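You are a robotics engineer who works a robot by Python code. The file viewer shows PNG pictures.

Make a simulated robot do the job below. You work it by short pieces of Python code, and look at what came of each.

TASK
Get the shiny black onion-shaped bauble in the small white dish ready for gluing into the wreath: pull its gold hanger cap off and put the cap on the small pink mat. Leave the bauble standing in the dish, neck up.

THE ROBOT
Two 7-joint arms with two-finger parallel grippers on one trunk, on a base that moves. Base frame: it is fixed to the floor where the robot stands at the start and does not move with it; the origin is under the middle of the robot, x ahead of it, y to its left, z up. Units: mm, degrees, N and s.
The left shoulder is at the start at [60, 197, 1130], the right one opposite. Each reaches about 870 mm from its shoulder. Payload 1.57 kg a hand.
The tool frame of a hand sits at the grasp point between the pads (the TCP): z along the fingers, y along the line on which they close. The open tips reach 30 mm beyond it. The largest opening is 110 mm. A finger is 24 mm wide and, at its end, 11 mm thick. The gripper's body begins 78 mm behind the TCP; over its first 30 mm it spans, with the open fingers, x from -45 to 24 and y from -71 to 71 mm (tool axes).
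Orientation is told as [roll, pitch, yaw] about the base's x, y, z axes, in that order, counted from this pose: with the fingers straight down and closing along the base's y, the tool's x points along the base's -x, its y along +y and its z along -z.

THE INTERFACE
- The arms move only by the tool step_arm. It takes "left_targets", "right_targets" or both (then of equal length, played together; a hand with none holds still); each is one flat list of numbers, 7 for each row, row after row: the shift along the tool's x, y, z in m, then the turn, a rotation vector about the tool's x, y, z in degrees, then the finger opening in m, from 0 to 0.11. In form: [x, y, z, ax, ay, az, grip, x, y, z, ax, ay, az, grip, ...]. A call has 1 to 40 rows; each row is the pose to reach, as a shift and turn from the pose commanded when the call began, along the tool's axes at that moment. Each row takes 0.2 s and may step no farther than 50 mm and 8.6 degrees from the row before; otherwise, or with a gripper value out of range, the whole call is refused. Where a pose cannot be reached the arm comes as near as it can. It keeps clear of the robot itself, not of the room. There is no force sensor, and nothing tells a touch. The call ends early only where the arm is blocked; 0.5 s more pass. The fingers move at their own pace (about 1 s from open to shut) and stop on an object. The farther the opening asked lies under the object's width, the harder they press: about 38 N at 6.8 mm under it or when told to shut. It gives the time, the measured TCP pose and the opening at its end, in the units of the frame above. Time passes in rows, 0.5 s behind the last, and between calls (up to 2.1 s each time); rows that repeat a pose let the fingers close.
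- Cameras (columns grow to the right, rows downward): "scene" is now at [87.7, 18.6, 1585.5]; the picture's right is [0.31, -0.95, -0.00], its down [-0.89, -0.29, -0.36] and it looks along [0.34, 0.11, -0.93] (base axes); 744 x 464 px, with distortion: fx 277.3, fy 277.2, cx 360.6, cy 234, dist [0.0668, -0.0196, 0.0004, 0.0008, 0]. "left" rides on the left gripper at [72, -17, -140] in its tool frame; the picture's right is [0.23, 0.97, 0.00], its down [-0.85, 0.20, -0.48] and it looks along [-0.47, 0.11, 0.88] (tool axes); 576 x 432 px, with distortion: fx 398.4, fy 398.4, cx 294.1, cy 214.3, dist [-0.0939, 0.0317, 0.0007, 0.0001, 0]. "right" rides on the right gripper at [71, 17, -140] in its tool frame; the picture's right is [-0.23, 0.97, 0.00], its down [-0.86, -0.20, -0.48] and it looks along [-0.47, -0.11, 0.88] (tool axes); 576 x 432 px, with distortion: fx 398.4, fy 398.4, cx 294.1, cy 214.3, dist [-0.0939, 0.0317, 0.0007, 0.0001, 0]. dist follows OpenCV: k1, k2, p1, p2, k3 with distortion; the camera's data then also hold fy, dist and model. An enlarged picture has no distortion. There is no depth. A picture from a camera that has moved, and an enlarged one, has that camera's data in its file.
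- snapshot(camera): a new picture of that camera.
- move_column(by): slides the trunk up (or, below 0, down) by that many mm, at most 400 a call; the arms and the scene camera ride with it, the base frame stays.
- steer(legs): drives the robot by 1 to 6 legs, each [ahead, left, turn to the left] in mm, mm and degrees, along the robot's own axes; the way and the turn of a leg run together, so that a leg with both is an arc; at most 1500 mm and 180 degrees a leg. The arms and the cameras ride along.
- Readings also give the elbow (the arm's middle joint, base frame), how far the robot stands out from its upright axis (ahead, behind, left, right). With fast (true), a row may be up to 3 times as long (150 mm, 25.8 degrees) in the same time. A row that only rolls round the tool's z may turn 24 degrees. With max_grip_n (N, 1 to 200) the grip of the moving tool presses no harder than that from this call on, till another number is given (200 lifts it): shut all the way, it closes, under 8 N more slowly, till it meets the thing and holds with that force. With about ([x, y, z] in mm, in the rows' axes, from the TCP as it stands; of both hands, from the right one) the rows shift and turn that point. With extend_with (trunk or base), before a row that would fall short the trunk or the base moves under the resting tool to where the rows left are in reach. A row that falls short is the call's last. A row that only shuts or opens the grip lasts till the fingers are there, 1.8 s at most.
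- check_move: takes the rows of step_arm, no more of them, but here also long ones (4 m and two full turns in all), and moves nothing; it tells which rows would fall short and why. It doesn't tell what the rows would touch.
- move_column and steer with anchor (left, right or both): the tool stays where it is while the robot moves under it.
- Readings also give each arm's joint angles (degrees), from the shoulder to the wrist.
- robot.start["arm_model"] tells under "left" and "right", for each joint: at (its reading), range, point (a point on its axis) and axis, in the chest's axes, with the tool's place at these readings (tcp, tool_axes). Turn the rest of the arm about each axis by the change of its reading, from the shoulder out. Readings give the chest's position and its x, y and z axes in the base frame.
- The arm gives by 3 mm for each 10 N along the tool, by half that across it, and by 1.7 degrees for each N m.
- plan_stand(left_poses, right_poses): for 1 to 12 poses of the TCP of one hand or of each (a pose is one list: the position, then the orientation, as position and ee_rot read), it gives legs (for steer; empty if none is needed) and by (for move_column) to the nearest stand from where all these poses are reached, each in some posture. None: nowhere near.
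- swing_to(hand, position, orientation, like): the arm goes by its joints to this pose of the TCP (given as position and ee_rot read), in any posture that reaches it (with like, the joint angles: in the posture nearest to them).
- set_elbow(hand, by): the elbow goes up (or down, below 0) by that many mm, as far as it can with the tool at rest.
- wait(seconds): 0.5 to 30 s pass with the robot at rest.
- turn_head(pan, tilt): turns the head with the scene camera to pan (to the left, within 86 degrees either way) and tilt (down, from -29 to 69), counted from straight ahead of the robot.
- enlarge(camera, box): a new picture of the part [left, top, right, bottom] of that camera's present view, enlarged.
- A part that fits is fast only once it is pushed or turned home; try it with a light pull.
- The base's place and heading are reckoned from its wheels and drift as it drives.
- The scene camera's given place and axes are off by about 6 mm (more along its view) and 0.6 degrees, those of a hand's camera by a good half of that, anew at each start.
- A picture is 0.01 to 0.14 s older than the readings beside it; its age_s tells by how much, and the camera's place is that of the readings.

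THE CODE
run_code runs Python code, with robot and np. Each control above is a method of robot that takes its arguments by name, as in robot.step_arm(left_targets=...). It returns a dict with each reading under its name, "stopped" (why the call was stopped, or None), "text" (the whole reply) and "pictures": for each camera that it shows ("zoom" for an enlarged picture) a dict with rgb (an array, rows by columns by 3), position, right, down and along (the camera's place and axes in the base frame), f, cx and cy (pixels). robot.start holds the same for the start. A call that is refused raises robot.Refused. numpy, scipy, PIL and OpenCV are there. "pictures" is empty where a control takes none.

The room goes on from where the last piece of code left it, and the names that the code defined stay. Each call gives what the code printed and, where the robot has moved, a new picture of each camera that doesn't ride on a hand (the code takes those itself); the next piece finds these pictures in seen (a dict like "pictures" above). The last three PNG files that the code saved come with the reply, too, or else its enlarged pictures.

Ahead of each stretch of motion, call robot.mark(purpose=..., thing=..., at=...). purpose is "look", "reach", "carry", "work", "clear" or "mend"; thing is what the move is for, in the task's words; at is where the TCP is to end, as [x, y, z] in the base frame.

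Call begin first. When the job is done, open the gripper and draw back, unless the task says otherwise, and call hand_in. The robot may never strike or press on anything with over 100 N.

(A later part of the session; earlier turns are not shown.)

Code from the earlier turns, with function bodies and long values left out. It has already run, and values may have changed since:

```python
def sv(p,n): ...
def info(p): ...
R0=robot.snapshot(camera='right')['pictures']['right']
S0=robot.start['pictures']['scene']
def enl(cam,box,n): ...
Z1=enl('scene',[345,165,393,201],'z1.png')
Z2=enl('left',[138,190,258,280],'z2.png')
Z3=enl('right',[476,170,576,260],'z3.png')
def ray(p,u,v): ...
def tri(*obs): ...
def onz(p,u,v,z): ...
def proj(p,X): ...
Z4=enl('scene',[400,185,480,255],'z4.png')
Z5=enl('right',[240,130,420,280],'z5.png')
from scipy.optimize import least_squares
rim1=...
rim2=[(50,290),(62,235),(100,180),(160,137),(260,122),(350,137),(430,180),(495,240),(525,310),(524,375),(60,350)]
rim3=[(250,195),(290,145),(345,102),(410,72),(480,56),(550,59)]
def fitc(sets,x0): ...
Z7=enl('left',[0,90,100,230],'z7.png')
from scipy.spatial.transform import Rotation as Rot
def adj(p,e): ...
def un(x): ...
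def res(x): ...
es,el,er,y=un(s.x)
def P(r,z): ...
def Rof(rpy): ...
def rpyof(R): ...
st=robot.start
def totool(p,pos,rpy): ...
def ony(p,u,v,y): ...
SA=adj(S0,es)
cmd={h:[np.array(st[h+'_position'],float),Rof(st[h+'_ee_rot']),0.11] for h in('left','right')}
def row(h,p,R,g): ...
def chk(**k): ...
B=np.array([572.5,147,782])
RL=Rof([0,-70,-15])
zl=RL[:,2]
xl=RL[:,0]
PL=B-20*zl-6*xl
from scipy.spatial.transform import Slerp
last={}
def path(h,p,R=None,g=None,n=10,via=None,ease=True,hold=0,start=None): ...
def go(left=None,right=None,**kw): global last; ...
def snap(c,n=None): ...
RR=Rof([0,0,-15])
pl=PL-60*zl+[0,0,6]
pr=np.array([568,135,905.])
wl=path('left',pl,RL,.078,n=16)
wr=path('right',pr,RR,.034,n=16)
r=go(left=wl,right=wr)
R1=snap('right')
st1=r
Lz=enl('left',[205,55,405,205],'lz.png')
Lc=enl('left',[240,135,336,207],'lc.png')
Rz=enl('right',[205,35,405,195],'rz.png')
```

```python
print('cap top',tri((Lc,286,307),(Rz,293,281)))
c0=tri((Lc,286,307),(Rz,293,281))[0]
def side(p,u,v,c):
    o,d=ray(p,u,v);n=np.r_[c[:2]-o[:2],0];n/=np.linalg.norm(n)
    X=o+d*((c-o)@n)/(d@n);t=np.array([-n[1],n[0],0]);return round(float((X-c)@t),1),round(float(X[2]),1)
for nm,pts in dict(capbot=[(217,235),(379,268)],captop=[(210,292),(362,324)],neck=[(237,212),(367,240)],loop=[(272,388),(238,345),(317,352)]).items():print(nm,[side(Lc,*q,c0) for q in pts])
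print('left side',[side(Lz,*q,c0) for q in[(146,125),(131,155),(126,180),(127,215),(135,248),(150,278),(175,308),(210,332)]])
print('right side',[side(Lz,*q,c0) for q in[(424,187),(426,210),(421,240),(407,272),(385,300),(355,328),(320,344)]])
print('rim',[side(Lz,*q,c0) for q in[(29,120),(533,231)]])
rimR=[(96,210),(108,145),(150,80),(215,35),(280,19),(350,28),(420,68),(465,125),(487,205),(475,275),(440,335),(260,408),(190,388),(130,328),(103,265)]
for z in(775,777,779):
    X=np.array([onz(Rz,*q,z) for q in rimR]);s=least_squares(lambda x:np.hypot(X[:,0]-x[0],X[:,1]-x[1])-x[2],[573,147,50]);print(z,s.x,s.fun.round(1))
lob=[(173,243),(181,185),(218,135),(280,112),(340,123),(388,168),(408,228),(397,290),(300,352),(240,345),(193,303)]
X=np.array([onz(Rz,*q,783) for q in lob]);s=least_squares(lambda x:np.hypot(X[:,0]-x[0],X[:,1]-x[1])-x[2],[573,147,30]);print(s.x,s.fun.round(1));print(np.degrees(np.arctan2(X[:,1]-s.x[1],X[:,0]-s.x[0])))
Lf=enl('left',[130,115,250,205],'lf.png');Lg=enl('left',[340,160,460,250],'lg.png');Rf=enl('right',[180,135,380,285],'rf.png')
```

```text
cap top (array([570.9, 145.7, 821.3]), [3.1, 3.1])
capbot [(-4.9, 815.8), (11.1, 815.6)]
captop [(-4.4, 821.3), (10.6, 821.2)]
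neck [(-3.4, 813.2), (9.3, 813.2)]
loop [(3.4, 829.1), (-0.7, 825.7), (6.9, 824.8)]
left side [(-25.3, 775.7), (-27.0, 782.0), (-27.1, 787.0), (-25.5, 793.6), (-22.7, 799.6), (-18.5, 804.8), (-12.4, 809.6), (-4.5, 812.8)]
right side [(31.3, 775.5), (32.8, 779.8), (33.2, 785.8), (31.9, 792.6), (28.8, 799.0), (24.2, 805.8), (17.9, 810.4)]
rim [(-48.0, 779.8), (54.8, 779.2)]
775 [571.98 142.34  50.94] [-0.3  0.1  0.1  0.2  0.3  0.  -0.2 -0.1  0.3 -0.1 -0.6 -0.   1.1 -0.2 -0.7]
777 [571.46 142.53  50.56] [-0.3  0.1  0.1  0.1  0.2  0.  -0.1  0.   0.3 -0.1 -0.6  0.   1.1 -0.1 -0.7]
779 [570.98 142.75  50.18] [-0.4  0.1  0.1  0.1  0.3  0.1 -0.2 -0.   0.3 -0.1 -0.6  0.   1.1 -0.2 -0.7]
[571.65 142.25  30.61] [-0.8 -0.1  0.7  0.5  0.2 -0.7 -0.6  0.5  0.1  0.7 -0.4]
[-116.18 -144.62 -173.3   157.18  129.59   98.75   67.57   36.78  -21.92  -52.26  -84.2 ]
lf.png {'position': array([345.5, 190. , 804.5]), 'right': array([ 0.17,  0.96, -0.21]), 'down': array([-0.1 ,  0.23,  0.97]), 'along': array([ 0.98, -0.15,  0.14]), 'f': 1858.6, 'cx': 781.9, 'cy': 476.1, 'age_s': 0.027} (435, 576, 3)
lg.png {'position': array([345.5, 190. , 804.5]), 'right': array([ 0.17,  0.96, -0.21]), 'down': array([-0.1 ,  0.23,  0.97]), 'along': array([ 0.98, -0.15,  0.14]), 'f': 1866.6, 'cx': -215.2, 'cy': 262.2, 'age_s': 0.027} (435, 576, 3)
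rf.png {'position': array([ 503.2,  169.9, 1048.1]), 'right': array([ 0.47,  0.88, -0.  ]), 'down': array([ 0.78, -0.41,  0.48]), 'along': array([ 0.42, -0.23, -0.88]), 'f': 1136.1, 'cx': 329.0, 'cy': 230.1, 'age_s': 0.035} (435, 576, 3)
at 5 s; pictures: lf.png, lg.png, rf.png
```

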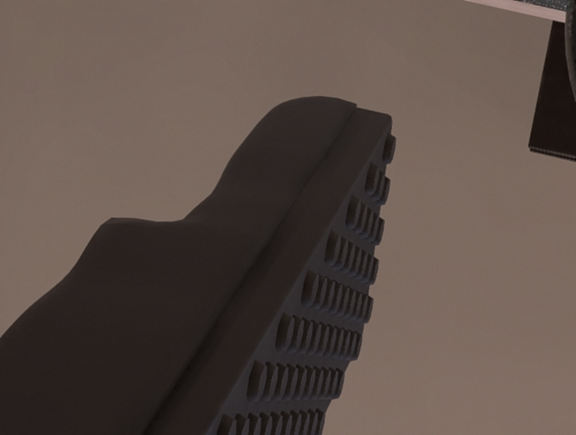

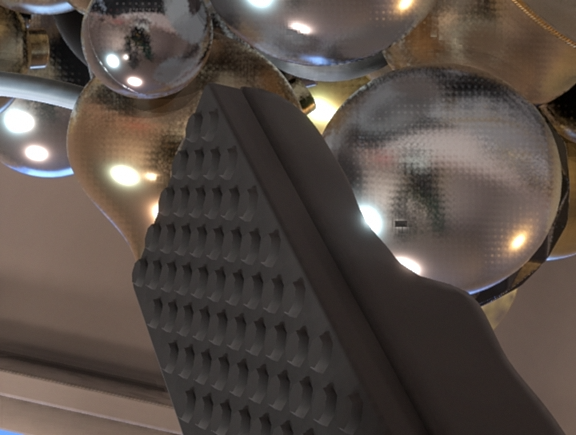

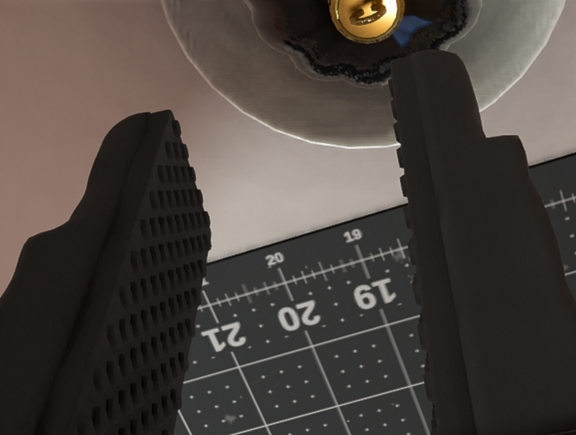

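```python
def TT(p,h,s):return totool(p,np.array(s[h+'_position']),s[h+'_ee_rot'])
for p,h,uv in[(Lf,'left',(391,115)),(Lg,'left',(210,86)),(Lf,'left',(356,104)),(Lg,'left',(241,88)),(Lg,'left',(133,280)),(Rf,'right',(171,110)),(Rf,'right',(391,62)),(Rf,'right',(151,113)),(Rf,'right',(412,54))]:
    print(h,uv,onz(TT(p,h,st1),*uv,28))
print('step',onz(TT(Lf,'left',st1),110,218,5),onz(TT(Lg,'left',st1),472,297,5),onz(TT(Rf,'right',st1),28,238,5),onz(TT(Rf,'right',st1),520,137,5))
print(info(TT(Lf,'left',st1)),info(TT(Rf,'right',st1)))
Lh=enl('left',[180,235,310,315],'lh.png');Rg=enl('right',[140,0,260,105],'rg.png');Rh=enl('right',[320,0,420,75],'rh.png')
```

```text
left (391, 115) [ 10.8 -39.6  28. ]
left (210, 86) [10.3 41.1 28. ]
left (356, 104) [ 11.1 -42.9  28. ]
left (241, 88) [10.8 44.1 28. ]
left (133, 280) [-12.2  40.6  28. ]
right (171, 110) [  7.6 -24.4  28. ]
right (391, 62) [ 7.5 11.3 28. ]
right (151, 113) [  7.8 -27.7  28. ]
right (412, 54) [ 8.1 14.8 28. ]
step [  4.9 -58.    5. ] [ 4.4 63.1  5. ] [  1.6 -45.2   5. ] [ 1.2 27.2  5. ]
{'position': array([  71.42,  -16.89, -141.  ]), 'right': array([ 0.23,  0.97, -0.  ]), 'down': array([-0.85,  0.2 , -0.48]), 'along': array([-0.47,  0.11,  0.88]), 'f': 1858.6, 'cx': 781.9, 'cy': 476.1, 'age_s': 0.027} {'position': array([  70.08,   15.29, -140.18]), 'right': array([-0.23,  0.97, -0.  ]), 'down': array([-0.85, -0.2 , -0.48]), 'along': array([-0.47, -0.11,  0.88]), 'f': 1136.1, 'cx': 329.0, 'cy': 230.1, 'age_s': 0.035}
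lh.png {'position': array([345.5, 190. , 804.5]), 'right': array([ 0.17,  0.96, -0.21]), 'down': array([-0.1 ,  0.23,  0.97]), 'along': array([ 0.98, -0.15,  0.14]), 'f': 1744.6, 'cx': 506.1, 'cy': -51.1, 'age_s': 0.027} (435, 576, 3)
rg.png {'position': array([ 503.2,  169.9, 1048.1]), 'right': array([ 0.47,  0.88, -0.  ]), 'down': array([ 0.78, -0.41,  0.48]), 'along': array([ 0.42, -0.23, -0.88]), 'f': 1538.6, 'cx': 663.7, 'cy': 860.9, 'age_s': 0.035} (435, 576, 3)
rh.png {'position': array([ 503.2,  169.9, 1048.1]), 'right': array([ 0.47,  0.88, -0.  ]), 'down': array([ 0.78, -0.41,  0.48]), 'along': array([ 0.42, -0.23, -0.88]), 'f': 2139.0, 'cx': -132.5, 'cy': 1192.1, 'age_s': 0.035} (435, 576, 3)
at 5 s; pictures: lh.png, rg.png, rh.png
```

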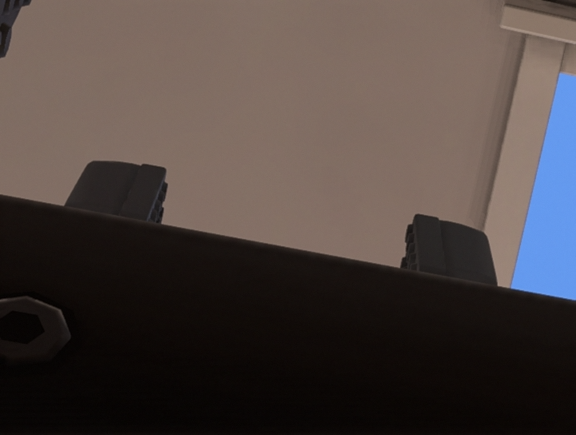

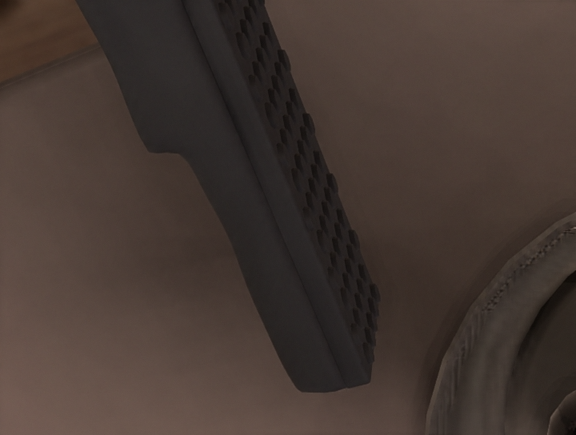

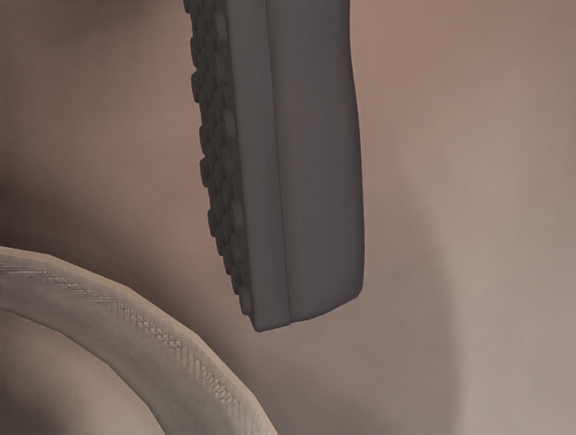

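```python
T0=TT(R0,'right',st);print(info(T0))
print(onz(T0,161,190.5,28),onz(T0,401.5,137.5,28))
def onx(p,u,v,x):
    o,d=ray(p,u,v);return (o+d*(x-o[0])/d[0]).round(1)
T=TT(Lh,'right',st1);print('right tips by left cam',onx(T,165,167,11),onx(T,414,215,11))
for p,uv in[(Rg,(371,382)),(Rh,(257,331))]:
    print('left tips by right cam',onx(TT(p,'left',st1),*uv,-11))
print('cap by right cam in right tool', onz(TT(Rz,'right',st1),293,281,908-821))
print('cap by left cam in right tool', onx(TT(Lc,'right',st1),286,307,-3))
print('ball by right cam in left tool', Rof(st1['left_ee_rot']).T@(np.array([571.65,142.25,783])-st1['left_position']))
print('ball by left cam in left tool', Rof(st1['left_ee_rot']).T@(np.array([571.5,148.7,783])-st1['left_position']))
```

```text
{'position': array([  70.95,   17.45, -141.45]), 'right': array([-0.23,  0.97,  0.  ]), 'down': array([-0.85, -0.2 , -0.48]), 'along': array([-0.47, -0.11,  0.88]), 'f': 398.4, 'cx': 294.1, 'cy': 214.3, 'fy': 398.4, 'dist': array([-0.09,  0.03,  0.  ,  0.  ,  0.  ]), 'model': 'radial', 'age_s': 0.053}
[  7.5 -62.9  28. ] [ 7.5 50.9 28. ]
right tips by left cam [ 11.  -17.3  37.1] [11.  15.  36.7]
left tips by right cam [-11.  -46.5  33.8]
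left tips by right cam [-11.   36.   33.3]
cap by right cam in right tool [-2.   7.4 87. ]
cap by left cam in right tool [-3.  13.7 86.7]
ball by right cam in left tool [12.7  -4.07 83.22]
ball by left cam in left tool [13.33  2.12 81.5 ]
at 5 s; pictures: none, as the robot has not moved
```

```python
NOM={'left':(np.array([72,-17,-140.]),),'right':(np.array([71,17,-140.]),)}
def cam(p,e):
    # mount error e in camera axes (shift, rotvec deg)
    M=np.array([p['right'],p['down'],p['along']],float).T
    return adj(p,np.r_[M@e[:3],M@e[3:]])
def W(h,s,v):return np.array(s[h+'_position'])+Rof(s[h+'_ee_rot'])@np.array(v,float)
def res2(x):
    es,el,er=x[:6],x[6:12],x[12:18];y=x[18:];r=[]
    r+=list(es[:3]/4)+list(es[3:]/.4)+list(el[:3]/2.5)+list(el[3:]/.3)+list(er[:3]/3)+list(er[3:]/.35)
    zt=y[0];c=y[1:9].reshape(4,2);rim=y[9:13];cap=y[13:16];fx,fz,fy=y[16:19]
    r+=[(fx-11.3)/.7,(fz-29.5)/1,(fy-.8)/.5]
    def pt(p,e,X,uv,s=1):
        o,d=ray(cam(p,e),*uv);r.extend(np.cross(X-o,d)/s)
    for i,(a,bb) in enumerate([((168,221),(484,146)),((361,402),(174,60)),((343,68),(370,399)),((266,16),(472,409))]):
        X=np.r_[c[i],zt];pt(Z4,es,X,a,1);pt(Z5,er,X,bb,1.5)
    pt(Z7,el,np.r_[c[0],zt],(174,168),1.5)
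    pt(Z1,es,cap,(361,113),1);pt(Z3,er,cap,(543,337),1.5);pt(Lc,el,cap,(286,307),.5);pt(Rz,er,cap,(293,281),.5)
    for p,e,pts,sg in[(Z1,es,rim1,2),(Z2,el,rim2,2.5),(Z3,er,rim3,2.5),(Rz,er,rimR,1.2)]:
        q=cam(p,e)
        for u,v in pts:
            o,d=ray(q,u,v);X=o+d*(rim[2]-o[2])/d[2];r.append((np.hypot(X[0]-rim[0],X[1]-rim[1])-rim[3])/sg)
    hl=st1['left_opening']/2+fy;hr=st1['right_opening']/2+fy
    for p,e,h,v,uv in[(Lf,el,'left',(fx,-hl,fz),(391,115)),(Lg,el,'left',(fx,hl,fz),(210,86)),(Rf,er,'right',(fx,-hr,fz),(171,110)),(Rf,er,'right',(fx,hr,fz),(391,62)),
        (Lh,el,'right',(-fx,-hr,fz),(165,167)),(Lh,el,'right',(-fx,hr,fz),(414,215)),(Rg,er,'left',(-fx,-hl,fz),(371,382)),(Rh,er,'left',(-fx,hl,fz),(257,331))]:
        pt(p,e,W(h,st1,v),uv,.7)
    return np.array(r)
x0=np.r_[np.zeros(18),735,504,-21,440,-136,620,-86,636,-41,574,150,778,50,571,148,821,11,29,.8]
s=least_squares(res2,x0);ES,EL,ER=s.x[:6],s.x[6:12],s.x[12:18];y=s.x[18:]
print(ES,EL,ER);print('zt',y[0],'corners',y[1:9],'rim',y[9:13],'cap',y[13:16],'f',y[16:19],s.cost)
print(s.fun[-24:].reshape(8,3).round(1))
CAP=y[13:16].copy();ZT=y[0]
q=cam(Lz,EL)
print([side(q,*u,CAP) for u in[(131,155),(126,180),(127,215),(426,210),(421,240),(407,272),(29,120),(533,231)]])
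q=cam(Lc,EL);print([side(q,*u,CAP) for u in[(217,235),(379,268),(210,292),(362,324),(237,212),(367,240),(272,388)]])
X=np.array([onz(cam(Rz,ER),*u,784) for u in lob]);print(least_squares(lambda x:np.hypot(X[:,0]-x[0],X[:,1]-x[1])-x[2],[573,147,30]).x)
```

```text
[ 0.95  1.04  1.46 -0.2   0.13 -0.11] [-0.41 -0.59 -0.57 -0.03  0.13 -0.21] [ 4.64 -4.75  0.56  0.02  0.11 -0.09]
zt 739.6763464256919 corners [ 497.83  -16.52  434.21 -129.85  611.01  -80.41  628.15  -35.21] rim [568.98 149.4  779.67  49.51] cap [568.71 149.22 820.48] f [10.76 30.    0.93] 11.266522335455598
[[-0.1 -0.4  0.5]
 [ 0.  -0.6  1.5]
 [-0.8 -0.1 -0.2]
 [-1.2  0.  -0.4]
 [ 0.5  0.8 -0.7]
 [ 0.4  0.4 -1.1]
 [ 0.6 -0.7  0.2]
 [ 1.1  0.1  0.2]]
[(-30.1, 781.8), (-30.1, 786.7), (-28.5, 793.3), (29.1, 779.5), (29.6, 785.4), (28.3, 792.1), (-50.9, 779.6), (50.9, 778.8)]
[(-7.9, 815.2), (7.8, 814.9), (-7.4, 820.6), (7.4, 820.5), (-6.5, 812.6), (6.1, 812.5), (0.3, 828.3)]
[569.53 148.97  30.16]
at 5 s; pictures: none, as the robot has not moved
```

```python
B=np.array([569.2,149.0,784.2])
offL=np.array(st1['left_position'])-cmd['left'][0];offR=np.array(st1['right_position'])-cmd['right'][0]
PL=B-19*zl-6*xl
print(PL,offL,offR, Rof(st1['left_ee_rot']).T@(B-st1['left_position']))
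tl=PL-offL; tr=np.array([CAP[0],CAP[1],868.])-offR
wl=[(p,R,.068) for p,R,g in path('left',tl,RL,n=10)]
wr=[(p,R,.034) for p,R,g in path('right',tr,RR,n=10,via=[tr[0],tr[1],895])]
robot.mark(purpose='reach',thing='black bauble (left hand) and its gold hanger cap (right hand)',at=[float(v) for v in PL])
st2=go(left=wl,right=wr)
L2=snap('left');R2=snap('right')
Lz2=enl('left',[170,60,430,255],'lz.png');Rz2=enl('right',[190,40,410,220],'rz.png')
```

```text
[553.94 153.09 796.34] [-0.47 -0.53  2.4 ] [-1.2  1.4  3. ] [12.99  1.81 78.93]
stopped None t 7.3
left [553.2, 153.3, 797.3] [0.0, -70.1, -14.9] 67.7 cmd [554.4 153.6 793.9] [ -0. -70. -15.] [26.5, 77.4, 19.9, 120.1, -25.8, -74.4, -26.4]
right [569.2, 148.2, 866.0] [-0.3, 0.1, -14.9] 34.0 cmd [569.9 147.8 865. ] [  0.   0. -15.] [-26.4, 76.4, 26.7, 35.3, -27.5, 72.0, 57.2]
lz.png {'position': array([398.6, 177.3, 777.6]), 'right': array([ 0.18,  0.96, -0.21]), 'down': array([-0.1 ,  0.23,  0.97]), 'along': array([ 0.98, -0.15,  0.14]), 'f': 862.0, 'cx': 274.6, 'cy': 344.1, 'age_s': 0.024} (435, 576, 3)
rz.png {'position': array([ 505.1,  184.2, 1007.2]), 'right': array([ 0.47,  0.88, -0.01]), 'down': array([ 0.78, -0.41,  0.48]), 'along': array([ 0.42, -0.23, -0.88]), 'f': 939.5, 'cx': 273.4, 'cy': 421.7, 'age_s': 0.033} (435, 576, 3)
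at 7 s; pictures: scene, right.png, lz.png, rz.png
```

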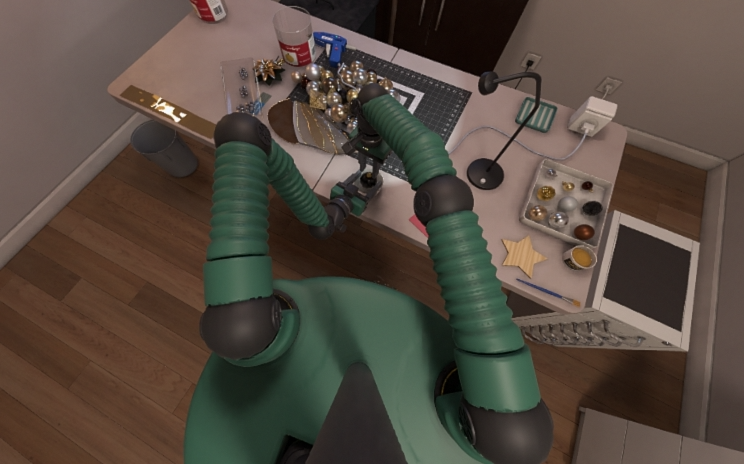

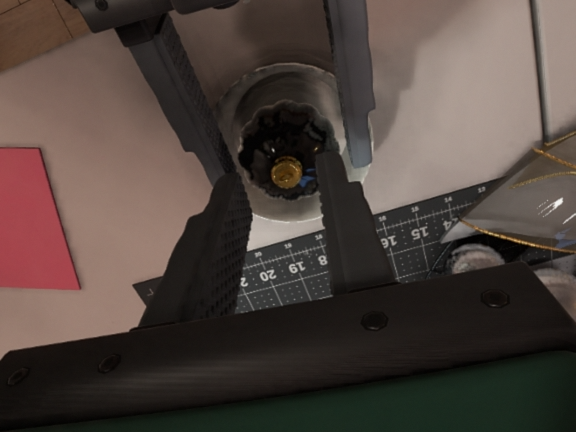

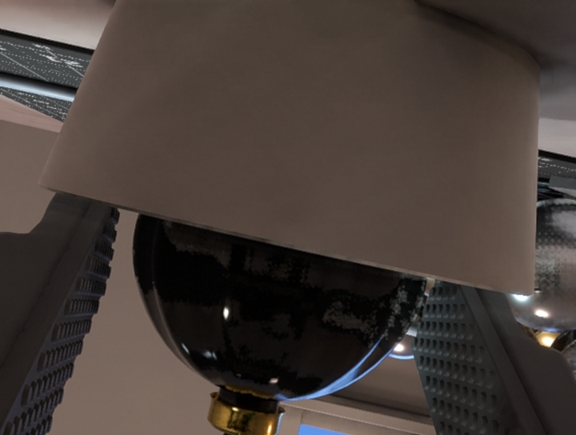

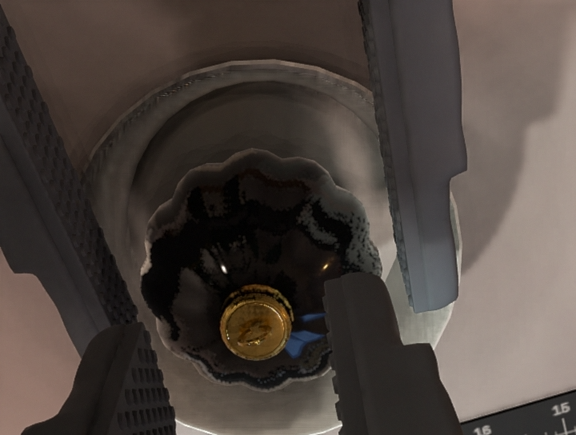

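```python
La=enl('left',[200,130,272,184],'la.png');Lb=enl('left',[330,165,402,219],'lb.png');Ld=enl('left',[215,205,345,302],'ld.png')
```

```text
la.png {'position': array([398.6, 177.3, 777.6]), 'right': array([ 0.18,  0.96, -0.21]), 'down': array([-0.1 ,  0.23,  0.97]), 'along': array([ 0.98, -0.15,  0.14]), 'f': 3147.5, 'cx': 750.4, 'cy': 673.7, 'age_s': 0.024} (435, 576, 3)
lb.png {'position': array([398.6, 177.3, 777.6]), 'right': array([ 0.18,  0.96, -0.21]), 'down': array([-0.1 ,  0.23,  0.97]), 'along': array([ 0.98, -0.15,  0.14]), 'f': 3147.5, 'cx': -283.9, 'cy': 395.4, 'age_s': 0.024} (435, 576, 3)
ld.png {'position': array([398.6, 177.3, 777.6]), 'right': array([ 0.18,  0.96, -0.21]), 'down': array([-0.1 ,  0.23,  0.97]), 'along': array([ 0.98, -0.15,  0.14]), 'f': 1752.8, 'cx': 350.8, 'cy': 43.8, 'age_s': 0.024} (435, 576, 3)
at 7 s; pictures: la.png, lb.png, ld.png
```

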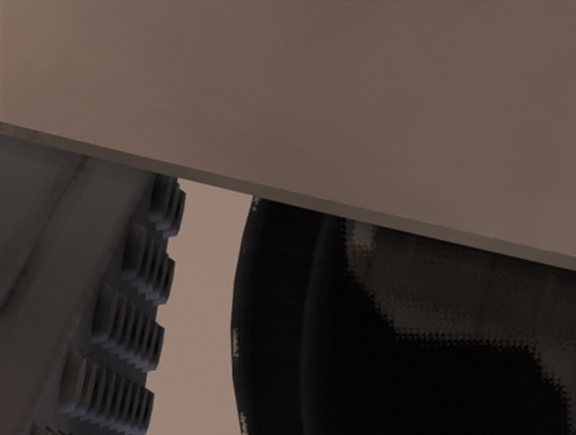

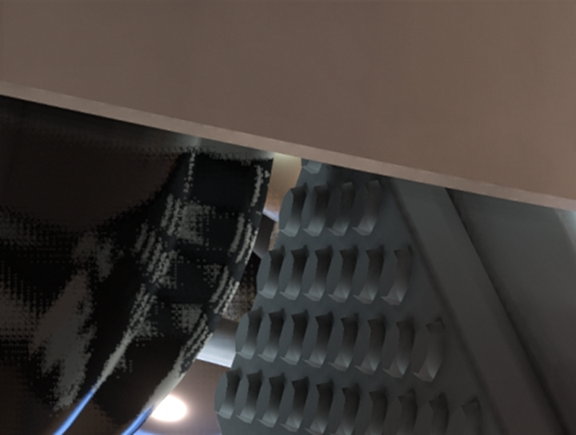

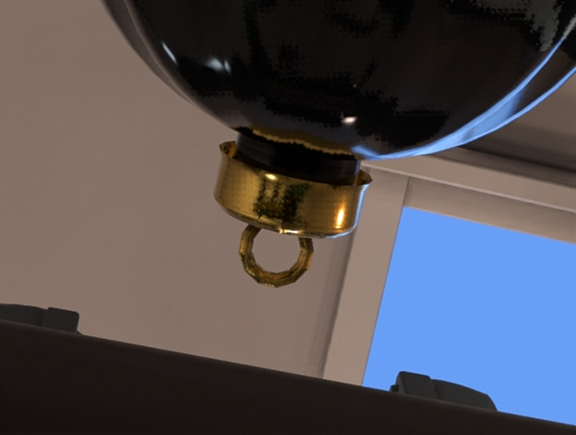

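```python
RLm=Rof(st2['left_ee_rot']);pLm=np.array(st2['left_position'])
qa,qb,qd=cam(La,EL),cam(Lb,EL),cam(Ld,EL)
print([side(qa,*u,B) for u in[(252,200),(238,260),(232,310),(235,390)]],[side(qb,*u,B) for u in[(273,160),(266,200),(252,255),(230,310)]])
print('B in tool',RLm.T@(B-pLm))
print('cap',[side(qd,*u,B) for u in[(219,144),(373,177),(214,198),(357,229),(238,128),(360,157),(272,287)]])
for p,uv in[(qa,(186,200)),(qb,(280,215)),(qb,(216,400))]:print('stud',onz(TT(p,'left',st2),*uv,28))
T=TT(qd,'right',st2);print('right tips',onx(T,79,312,-10.8),onx(T,398,372,-10.8),'cap',onx(T,285.5,213.5,0))
qr=cam(Rz2,ER)
print('cap tri',tri((qd,285.5,213.5),(qr,255,329)))
print('cap in right tool by right cam',onz(TT(qr,'right',st2),255,329,866-820.5),'own tips',onz(TT(qr,'right',st2),137,322,30),onz(TT(qr,'right',st2),324,282,30))
lob2=[(141,285),(152,222),(192,170),(255,149),(318,163),(362,205),(382,270),(270,389),(205,385),(162,340)]
X=np.array([onz(qr,*u,784) for u in lob2]);cc=least_squares(lambda x:np.hypot(X[:,0]-x[0],X[:,1]-x[1])-x[2],[573,147,30]).x;print(cc, RLm.T@(np.r_[cc[:2],784]-pLm))
print('left tips by right',onx(TT(qr,'left',st2),415,312,-10.8))
```

```text
[(-30.0, 781.6), (-30.1, 784.9), (-29.9, 787.7), (-28.9, 791.9)] [(29.3, 781.6), (29.4, 783.9), (29.4, 787.0), (29.0, 790.2)]
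B in tool [ 6.68 -0.04 20.04]
cap [(-8.5, 814.0), (7.4, 813.8), (-7.8, 819.5), (7.0, 819.4), (-6.9, 811.9), (5.7, 812.1), (-0.1, 827.3)]
stud [  5.6 -33.8  28. ]
stud [ 2.9 33.5 28. ]
stud [-9.8 33.6 28. ]
right tips [-10.8 -17.9  28.8] [-10.8  17.5  28.7] cap [ 0.   0.6 46.5]
cap tri (array([570.9, 148.8, 819.8]), [0.5, 0.5])
cap in right tool by right cam [-1.2  1.9 45.5] own tips [ 11.6 -18.2  30. ] [11.5 18.6 30. ]
[573.04 149.14  30.75] [ 5.62  1.08 23.56]
left tips by right [-10.8  35.9  29.6]
at 7 s; pictures: none, as the robot has not moved
```

```python
robot.mark(purpose='work',thing='black bauble: hold it steady in the dish',at=[float(v) for v in pLm])
p,R,g=cmd['left']
st3=go(left=[(p,R,0.0)],max_grip_n=12)
print(st3['text'])
L3=snap('left');R3=snap('right')
Lz3=enl('left',[170,60,430,255],'lz.png');Ld3=enl('left',[215,205,345,302],'ld.png');Rz3=enl('right',[190,40,410,220],'rz.png')
```

```text
stopped None t 8.7
left [552.6, 152.3, 796.6] [0.0, -70.2, -14.9] 58.7 cmd [554.4 153.6 793.9] [ -0. -70. -15.] [26.5, 77.7, 19.8, 119.9, -26.0, -74.7, -26.4]
right [569.3, 148.3, 865.9] [-0.4, 0.1, -14.9] 34.0 cmd [569.9 147.8 865. ] [  0.   0. -15.] [-26.4, 76.3, 26.7, 35.4, -27.5, 72.0, 57.2]
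time: 8.7
left_position: [552.6, 152.3, 796.6]
left_ee_rot: [0.0, -70.2, -14.9]
left_opening: 58.7
left_joint angles: [26.5, 77.7, 19.8, 119.9, -26.0, -74.7, -26.4]
left_elbow: [342.9, 325.7, 1171.1]
right_position: [569.3, 148.3, 865.9]
right_ee_rot: [-0.4, 0.1, -14.9]
right_opening: 34.0
right_joint angles: [-26.4, 76.3, 26.7, 35.4, -27.5, 72.0, 57.2]
right_elbow: [331.7, -45.9, 1175.6]
left joints allow a turn about the tool's z of: [140.0, -230.0]
trunk travel left (down, up): [-631.0, 359.0]
robot x, y, heading: [0.0, -2.2, 0.2]
stands out: [621.0, 289.0, 397.0, 285.0]
chest position: [2.7, 2.8, 1135.7]
chest axes: [[1.0, 0.0, -0.0028], [0.0, 1.0, -0.0017], [0.0028, 0.0017, 1.0]]
head pan, tilt: [18.3, 68.8]
lz.png {'position': array([398.6, 176.9, 775.5]), 'right': array([ 0.18,  0.96, -0.21]), 'down': array([-0.11,  0.23,  0.97]), 'along': array([ 0.98, -0.15,  0.14]), 'f': 862.0, 'cx': 274.6, 'cy': 344.1, 'age_s': 0.025} (435, 576, 3)
ld.png {'position': array([398.6, 176.9, 775.5]), 'right': array([ 0.18,  0.96, -0.21]), 'down': array([-0.11,  0.23,  0.97]), 'along': array([ 0.98, -0.15,  0.14]), 'f': 1752.8, 'cx': 350.8, 'cy': 43.8, 'age_s': 0.025} (435, 576, 3)
rz.png {'position': array([ 505.3,  184.3, 1007.2]), 'right': array([ 0.47,  0.88, -0.01]), 'down': array([ 0.78, -0.41,  0.48]), 'along': array([ 0.42, -0.23, -0.88]), 'f': 939.5, 'cx': 273.4, 'cy': 421.7, 'age_s': 0.033} (435, 576, 3)
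at 9 s; pictures: scene, lz.png, ld.png, rz.png
```

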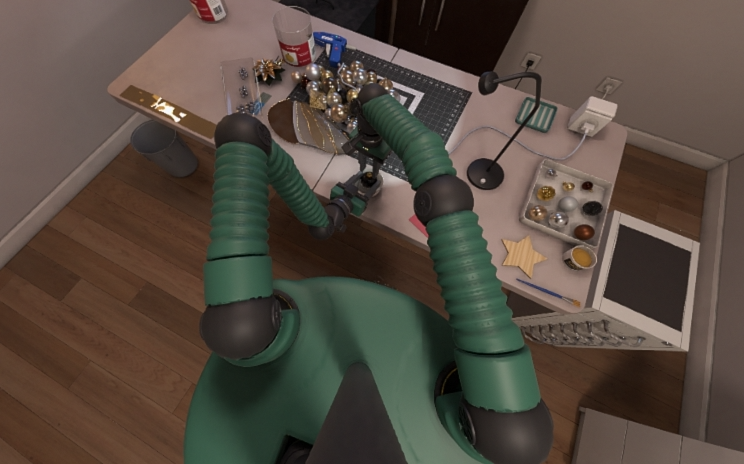

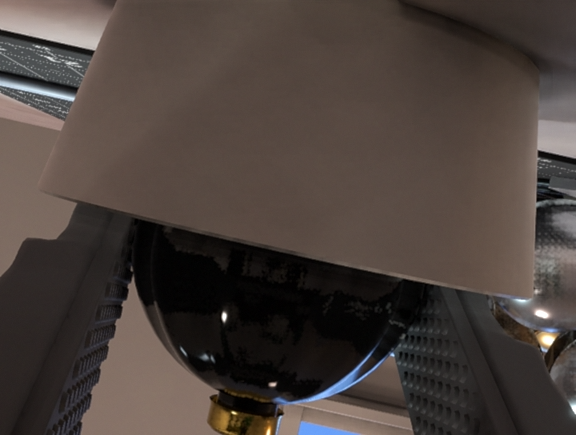

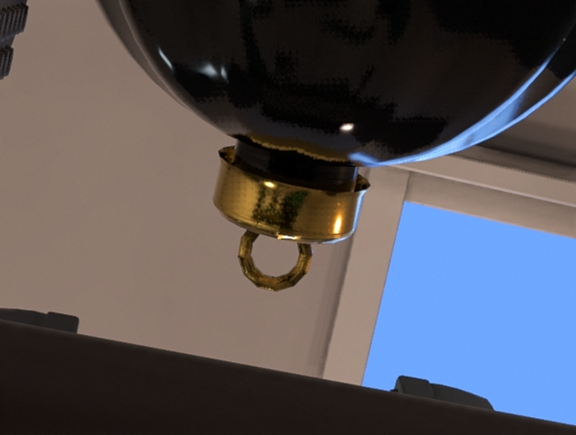

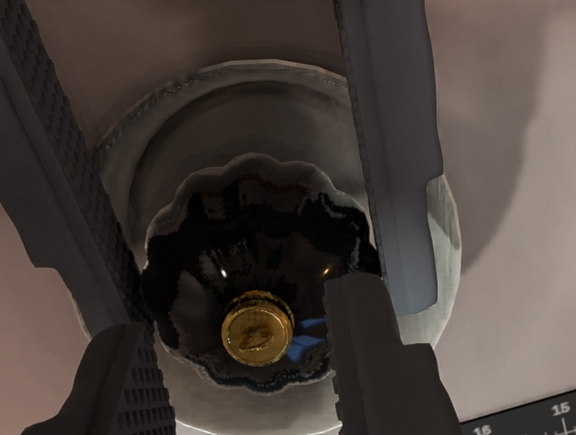

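```python
qr=cam(Rz3,ER);qd=cam(Ld3,EL)
c_r=onz(TT(qr,'right',st3),257,335,46);print('cap in right tool (right cam)',c_r)
T=TT(qd,'right',st3);a,b,c=onx(T,78,317,-10.8),onx(T,397,376,-10.8),onx(T,284,220,c_r[0]);print(a,b,c)
dy=0.5*((c[1]-(a[1]+b[1])/2)+(c_r[1]-0.2))
dz=c[2]-(a[2]+b[2])/2+5.8
print(dy,dz)
tr=cmd['right'][0]+RR@np.array([c_r[0],dy,dz])
wr=[(p,R,.026) for p,R,g in path('right',tr,RR,n=6)]
robot.mark(purpose='reach',thing='gold hanger cap',at=[float(v) for v in tr])
st4=go(right=wr)
Ld4=enl('left',[215,205,345,302],'ld.png');Rz4=enl('right',[210,110,370,240],'rz.png')
```

```text
cap in right tool (right cam) [-3.  2. 46.]
[-10.8 -18.2  29.3] [-10.8  17.3  29.1] [-3.   0.7 46.1]
1.4749999999999996 22.7
stopped None t 11.2
left [552.6, 152.4, 796.7] [0.0, -70.2, -14.9] 58.7 cmd [554.4 153.6 793.9] [ -0. -70. -15.] [26.2, 79.4, 19.4, 118.4, -26.5, -75.0, -26.4]
right [570.7, 147.8, 843.8] [-0.4, 0.0, -14.8] 26.0 cmd [573.2 148.5 842.3] [  0.   0. -15.] [-25.8, 83.1, 34.8, 29.4, -36.6, 72.9, 57.8]
ld.png {'position': array([398.6, 176.9, 775.5]), 'right': array([ 0.18,  0.96, -0.21]), 'down': array([-0.11,  0.23,  0.97]), 'along': array([ 0.98, -0.15,  0.14]), 'f': 1752.8, 'cx': 350.8, 'cy': 43.8, 'age_s': 0.026} (435, 576, 3)
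rz.png {'position': array([507. , 183.8, 985.1]), 'right': array([ 0.47,  0.88, -0.01]), 'down': array([ 0.78, -0.41,  0.48]), 'along': array([ 0.42, -0.23, -0.88]), 'f': 1320.8, 'cx': 301.7, 'cy': 349.7, 'age_s': 0.035} (435, 576, 3)
at 11 s; pictures: scene, ld.png, rz.png
```

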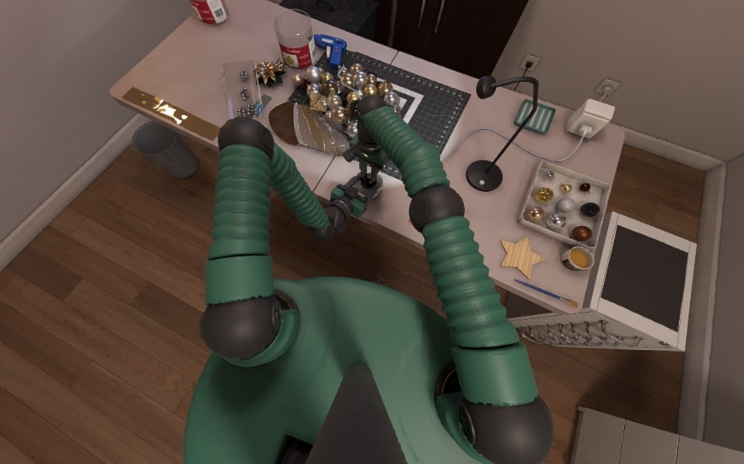

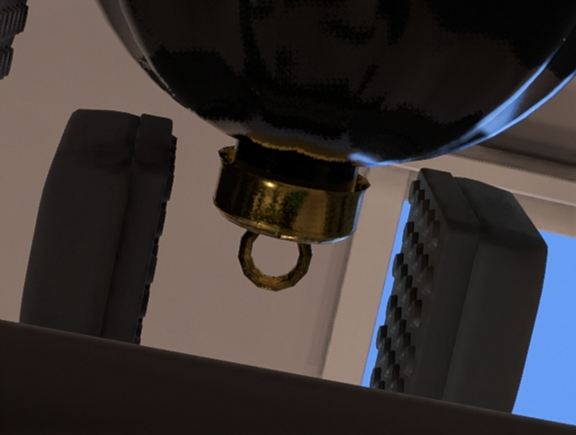

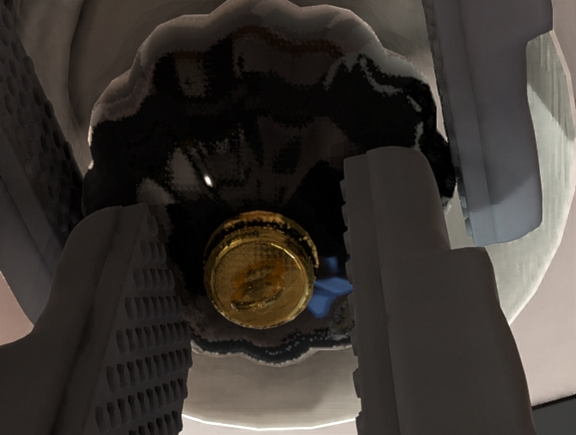

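```python
qr=cam(Rz4,ER);qd=cam(Ld4,EL)
T=TT(qr,'right',st4);print('cap',onz(T,259,283,23.5),'tips',onz(T,149,204,30),onz(T,344,157,30))
T=TT(qd,'right',st4);print(onx(T,172,120,-10.8),onx(T,420,168,-10.8),onx(T,168,172,10.8),onx(T,447,225,10.8),'cap',onx(T,284,220,-1),onx(T,219,151,-1),onx(T,371,184,-1))
```

```text
cap [-1.  -0.2 23.5] tips [ 11.1 -12.9  30. ] [11.6 14.6 30. ]
[-10.8 -12.5  30.1] [-10.8  14.9  30.1] [ 10.8 -12.3  29.6] [10.8 15.1 29.6] cap [-1.   0.7 24. ] [-1.  -7.3 29.9] [-1.   8.7 29.5]
at 11 s; pictures: none, as the robot has not moved
```

```python
tr=cmd['right'][0]+RR@np.array([0,-0.7,0.3])
robot.mark(purpose='reach',thing='gold hanger cap',at=[float(v) for v in tr])
st5=go(right=[(tr,RR,0.026),(tr,RR,0.0)],max_grip_n=15)
Ld5=enl('left',[215,205,345,302],'ld.png');Rz5=enl('right',[210,110,370,240],'rz.png')
```

```text
stopped None t 12.3
left [552.7, 152.4, 796.7] [0.0, -70.2, -14.8] 58.7 cmd [554.4 153.6 793.9] [ -0. -70. -15.] [26.2, 79.4, 19.4, 118.4, -26.5, -75.0, -26.4]
right [570.4, 149.1, 843.3] [-0.5, -0.1, -14.8] 14.1 cmd [573.  147.8 842. ] [  0.   0. -15.] [-25.8, 82.9, 34.6, 29.8, -36.6, 72.8, 58.0]
ld.png {'position': array([398.7, 176.9, 775.6]), 'right': array([ 0.17,  0.96, -0.21]), 'down': array([-0.11,  0.23,  0.97]), 'along': array([ 0.98, -0.15,  0.14]), 'f': 1752.8, 'cx': 350.8, 'cy': 43.8, 'age_s': 0.027} (435, 576, 3)
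rz.png {'position': array([507.2, 184.9, 984.3]), 'right': array([ 0.47,  0.88, -0.01]), 'down': array([ 0.78, -0.41,  0.48]), 'along': array([ 0.42, -0.23, -0.88]), 'f': 1320.8, 'cx': 301.7, 'cy': 349.7, 'age_s': 0.035} (435, 576, 3)
at 12 s; pictures: scene, ld.png, rz.png
```

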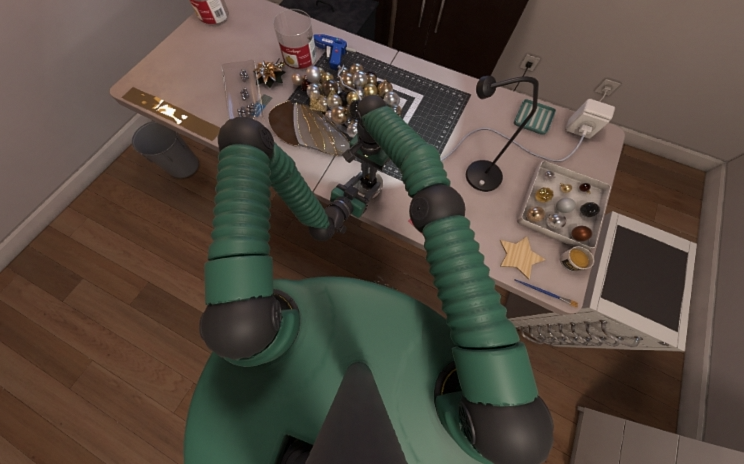

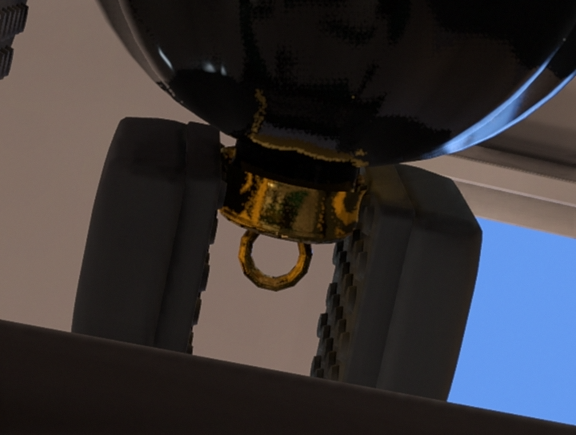

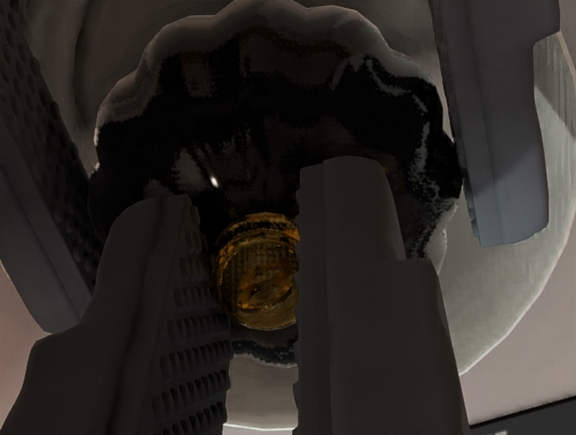

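```python
tr=cmd['right'][0]+[0,0,16]
robot.mark(purpose='work',thing='gold hanger cap: pull it off the bauble',at=[float(v) for v in tr])
st6=go(right=path('right',tr,n=8))
Ld6=enl('left',[215,205,345,302],'ld.png');Rz6=enl('right',[210,110,370,240],'rz.png');Lz6=enl('left',[170,90,430,305],'lz.png')
```

```text
stopped None t 14.2
left [552.7, 152.4, 796.7] [0.0, -70.2, -14.9] 58.7 cmd [554.4 153.6 793.9] [ -0. -70. -15.] [26.2, 79.4, 19.4, 118.4, -26.5, -75.0, -26.4]
right [571.0, 146.6, 860.2] [-0.5, -0.1, -14.8] 14.9 cmd [573.  147.8 858. ] [  0.   0. -15.] [-25.3, 80.7, 34.6, 31.6, -36.2, 73.5, 58.3]
ld.png {'position': array([398.7, 176.9, 775.6]), 'right': array([ 0.18,  0.96, -0.21]), 'down': array([-0.11,  0.23,  0.97]), 'along': array([ 0.98, -0.15,  0.14]), 'f': 1752.8, 'cx': 350.8, 'cy': 43.8, 'age_s': 0.027} (435, 576, 3)
rz.png {'position': array([ 507.1,  184.3, 1000.9]), 'right': array([ 0.47,  0.88, -0.01]), 'down': array([ 0.78, -0.41,  0.48]), 'along': array([ 0.42, -0.23, -0.88]), 'f': 1320.8, 'cx': 301.7, 'cy': 349.7, 'age_s': 0.036} (435, 576, 3)
lz.png {'position': array([398.7, 176.9, 775.6]), 'right': array([ 0.18,  0.96, -0.21]), 'down': array([-0.11,  0.23,  0.97]), 'along': array([ 0.98, -0.15,  0.14]), 'f': 792.1, 'cx': 275.7, 'cy': 252.1, 'age_s': 0.027} (435, 576, 3)
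at 14 s; pictures: scene, ld.png, rz.png, lz.png
```

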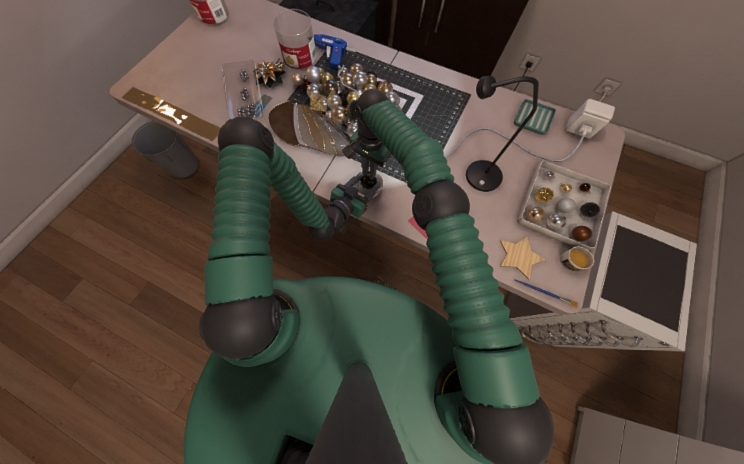

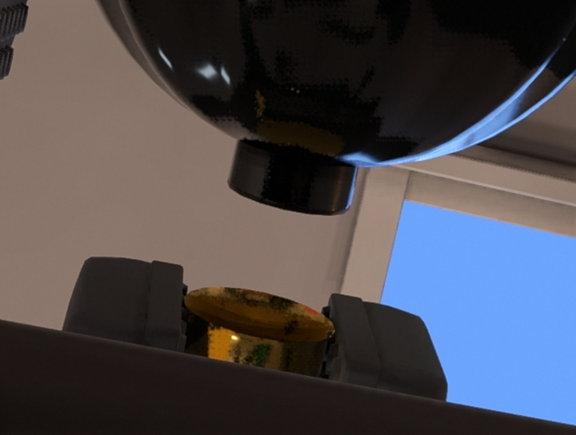

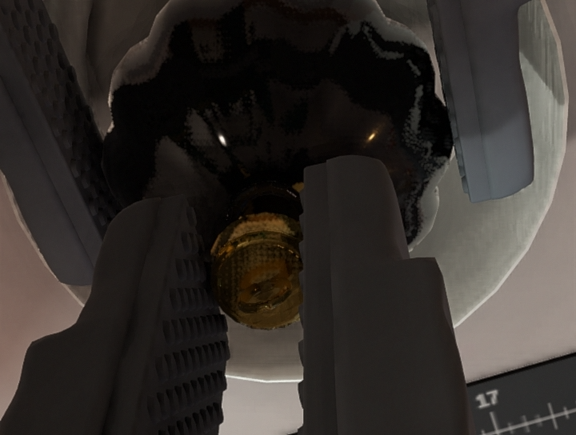

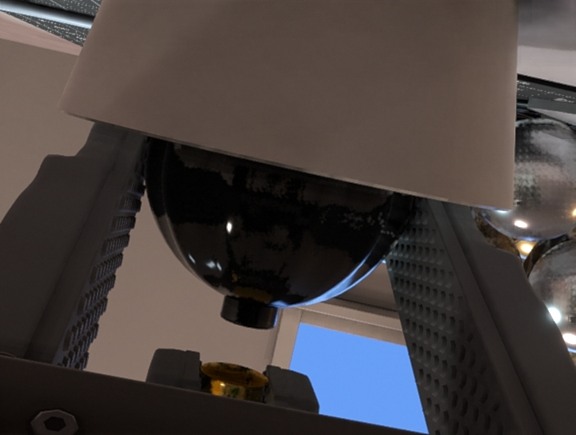

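```python
a,b,c=cam(Z5,ER),cam(R1,ER),cam(R2,ER)
print(tri((a,484,146),(b,80,125),(c,40,148)),tri((a,370,399),(b,110,259),(c,80,290)),tri((a,472,409),(b,160,253),(c,133,283)))
p,R,g=cmd['left']
robot.mark(purpose='clear',thing='black bauble: let it stand in the dish',at=[float(v) for v in st6['left_position']])
st7=go(left=[(p,R,0.068)])
Rz7=enl('right',[190,40,410,220],'rz.png');Lz7=enl('left',[170,90,430,305],'lz.png')
```

```text
(array([497.8, -16.3, 738.7]), [0.4, 0.4, 0.3]) (array([610.9, -79.9, 739.6]), [0.4, 0.4, 0.3]) (array([628.9, -34.8, 736.3]), [1.0, 0.2, 0.9])
stopped None t 14.8
left [552.9, 152.0, 797.0] [-0.3, -70.3, -14.6] 67.9 cmd [554.4 153.6 793.9] [ -0. -70. -15.] [26.2, 79.4, 19.4, 118.4, -26.4, -74.9, -26.3]
right [571.0, 146.5, 860.2] [-0.5, -0.1, -14.8] 14.1 cmd [573.  147.8 858. ] [  0.   0. -15.] [-25.3, 80.7, 34.6, 31.5, -36.2, 73.5, 58.3]
rz.png {'position': array([ 507.1,  184.3, 1000.9]), 'right': array([ 0.47,  0.88, -0.01]), 'down': array([ 0.78, -0.41,  0.48]), 'along': array([ 0.42, -0.23, -0.88]), 'f': 939.5, 'cx': 273.4, 'cy': 421.7, 'age_s': 0.036} (435, 576, 3)
lz.png {'position': array([398.8, 176.4, 776. ]), 'right': array([ 0.17,  0.96, -0.21]), 'down': array([-0.1 ,  0.23,  0.97]), 'along': array([ 0.98, -0.15,  0.14]), 'f': 792.1, 'cx': 275.7, 'cy': 252.1, 'age_s': 0.028} (435, 576, 3)
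at 15 s; pictures: scene, rz.png, lz.png
```

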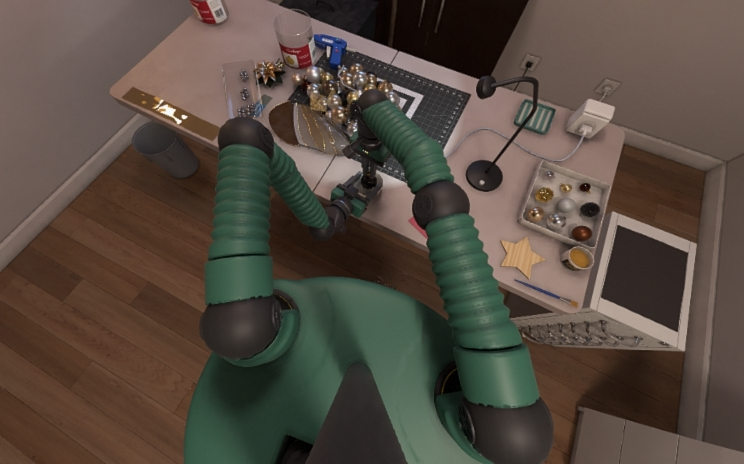

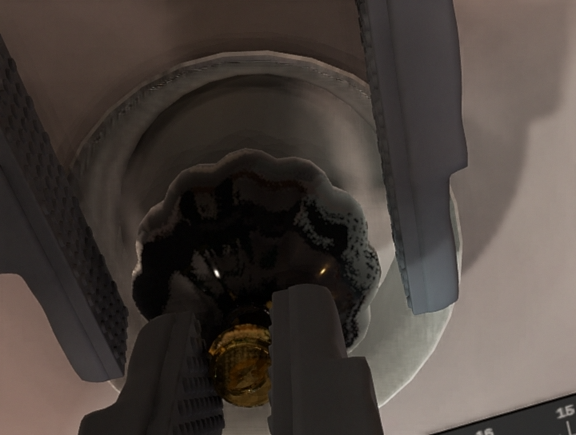

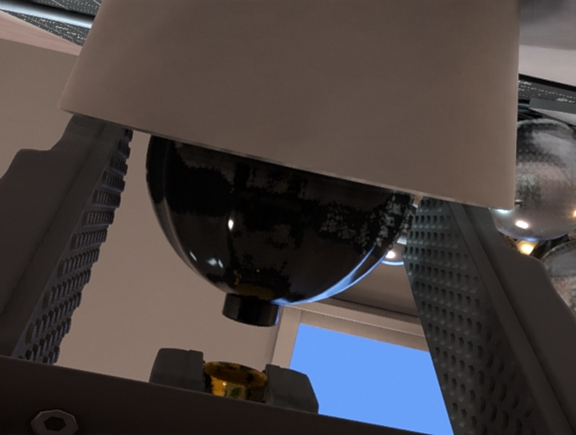

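```python
tl=cmd['left'][0]-100*zl+[0,0,12]
wl=[(p,R,.068) for p,R,g in path('left',tl,n=10,hold=5)]
tr=np.array([524,-104,779.])
wr=path('right',tr,RR,n=15,via=[545,-60,895])
chk(left=wl,right=wr)
robot.mark(purpose='carry',thing='gold hanger cap to the small pink mat',at=[float(v) for v in tr])
st8=go(left=wl,right=wr)
R8=snap('right');L8=snap('left');Sz8=enl('scene',[335,150,485,260],'sz.png')
```

```text
every row is in reach
stopped None t 18.9
left [461.4, 176.6, 843.4] [-0.3, -70.0, -14.7] 67.9 cmd [463.6 177.9 840.1] [ -0. -70. -15.] [31.9, 73.4, 13.6, 138.6, -33.2, -87.5, -29.8]
right [523.1, -103.9, 781.7] [-0.1, 0.1, -14.9] 14.1 cmd [ 524. -104.  779.] [  0.   0. -15.] [8.1, 63.0, 27.1, 90.9, -42.7, 36.9, 56.3]
sz.png {'position': array([  89.4,   19.3, 1601.7]), 'right': array([ 0.31, -0.95, -0.  ]), 'down': array([-0.89, -0.29, -0.36]), 'along': array([ 0.34,  0.11, -0.93]), 'f': 1169.6, 'cx': 167.1, 'cy': 352.2, 'age_s': 0.05} (462, 744, 3)
at 19 s; pictures: scene, right.png, left.png, sz.png
```

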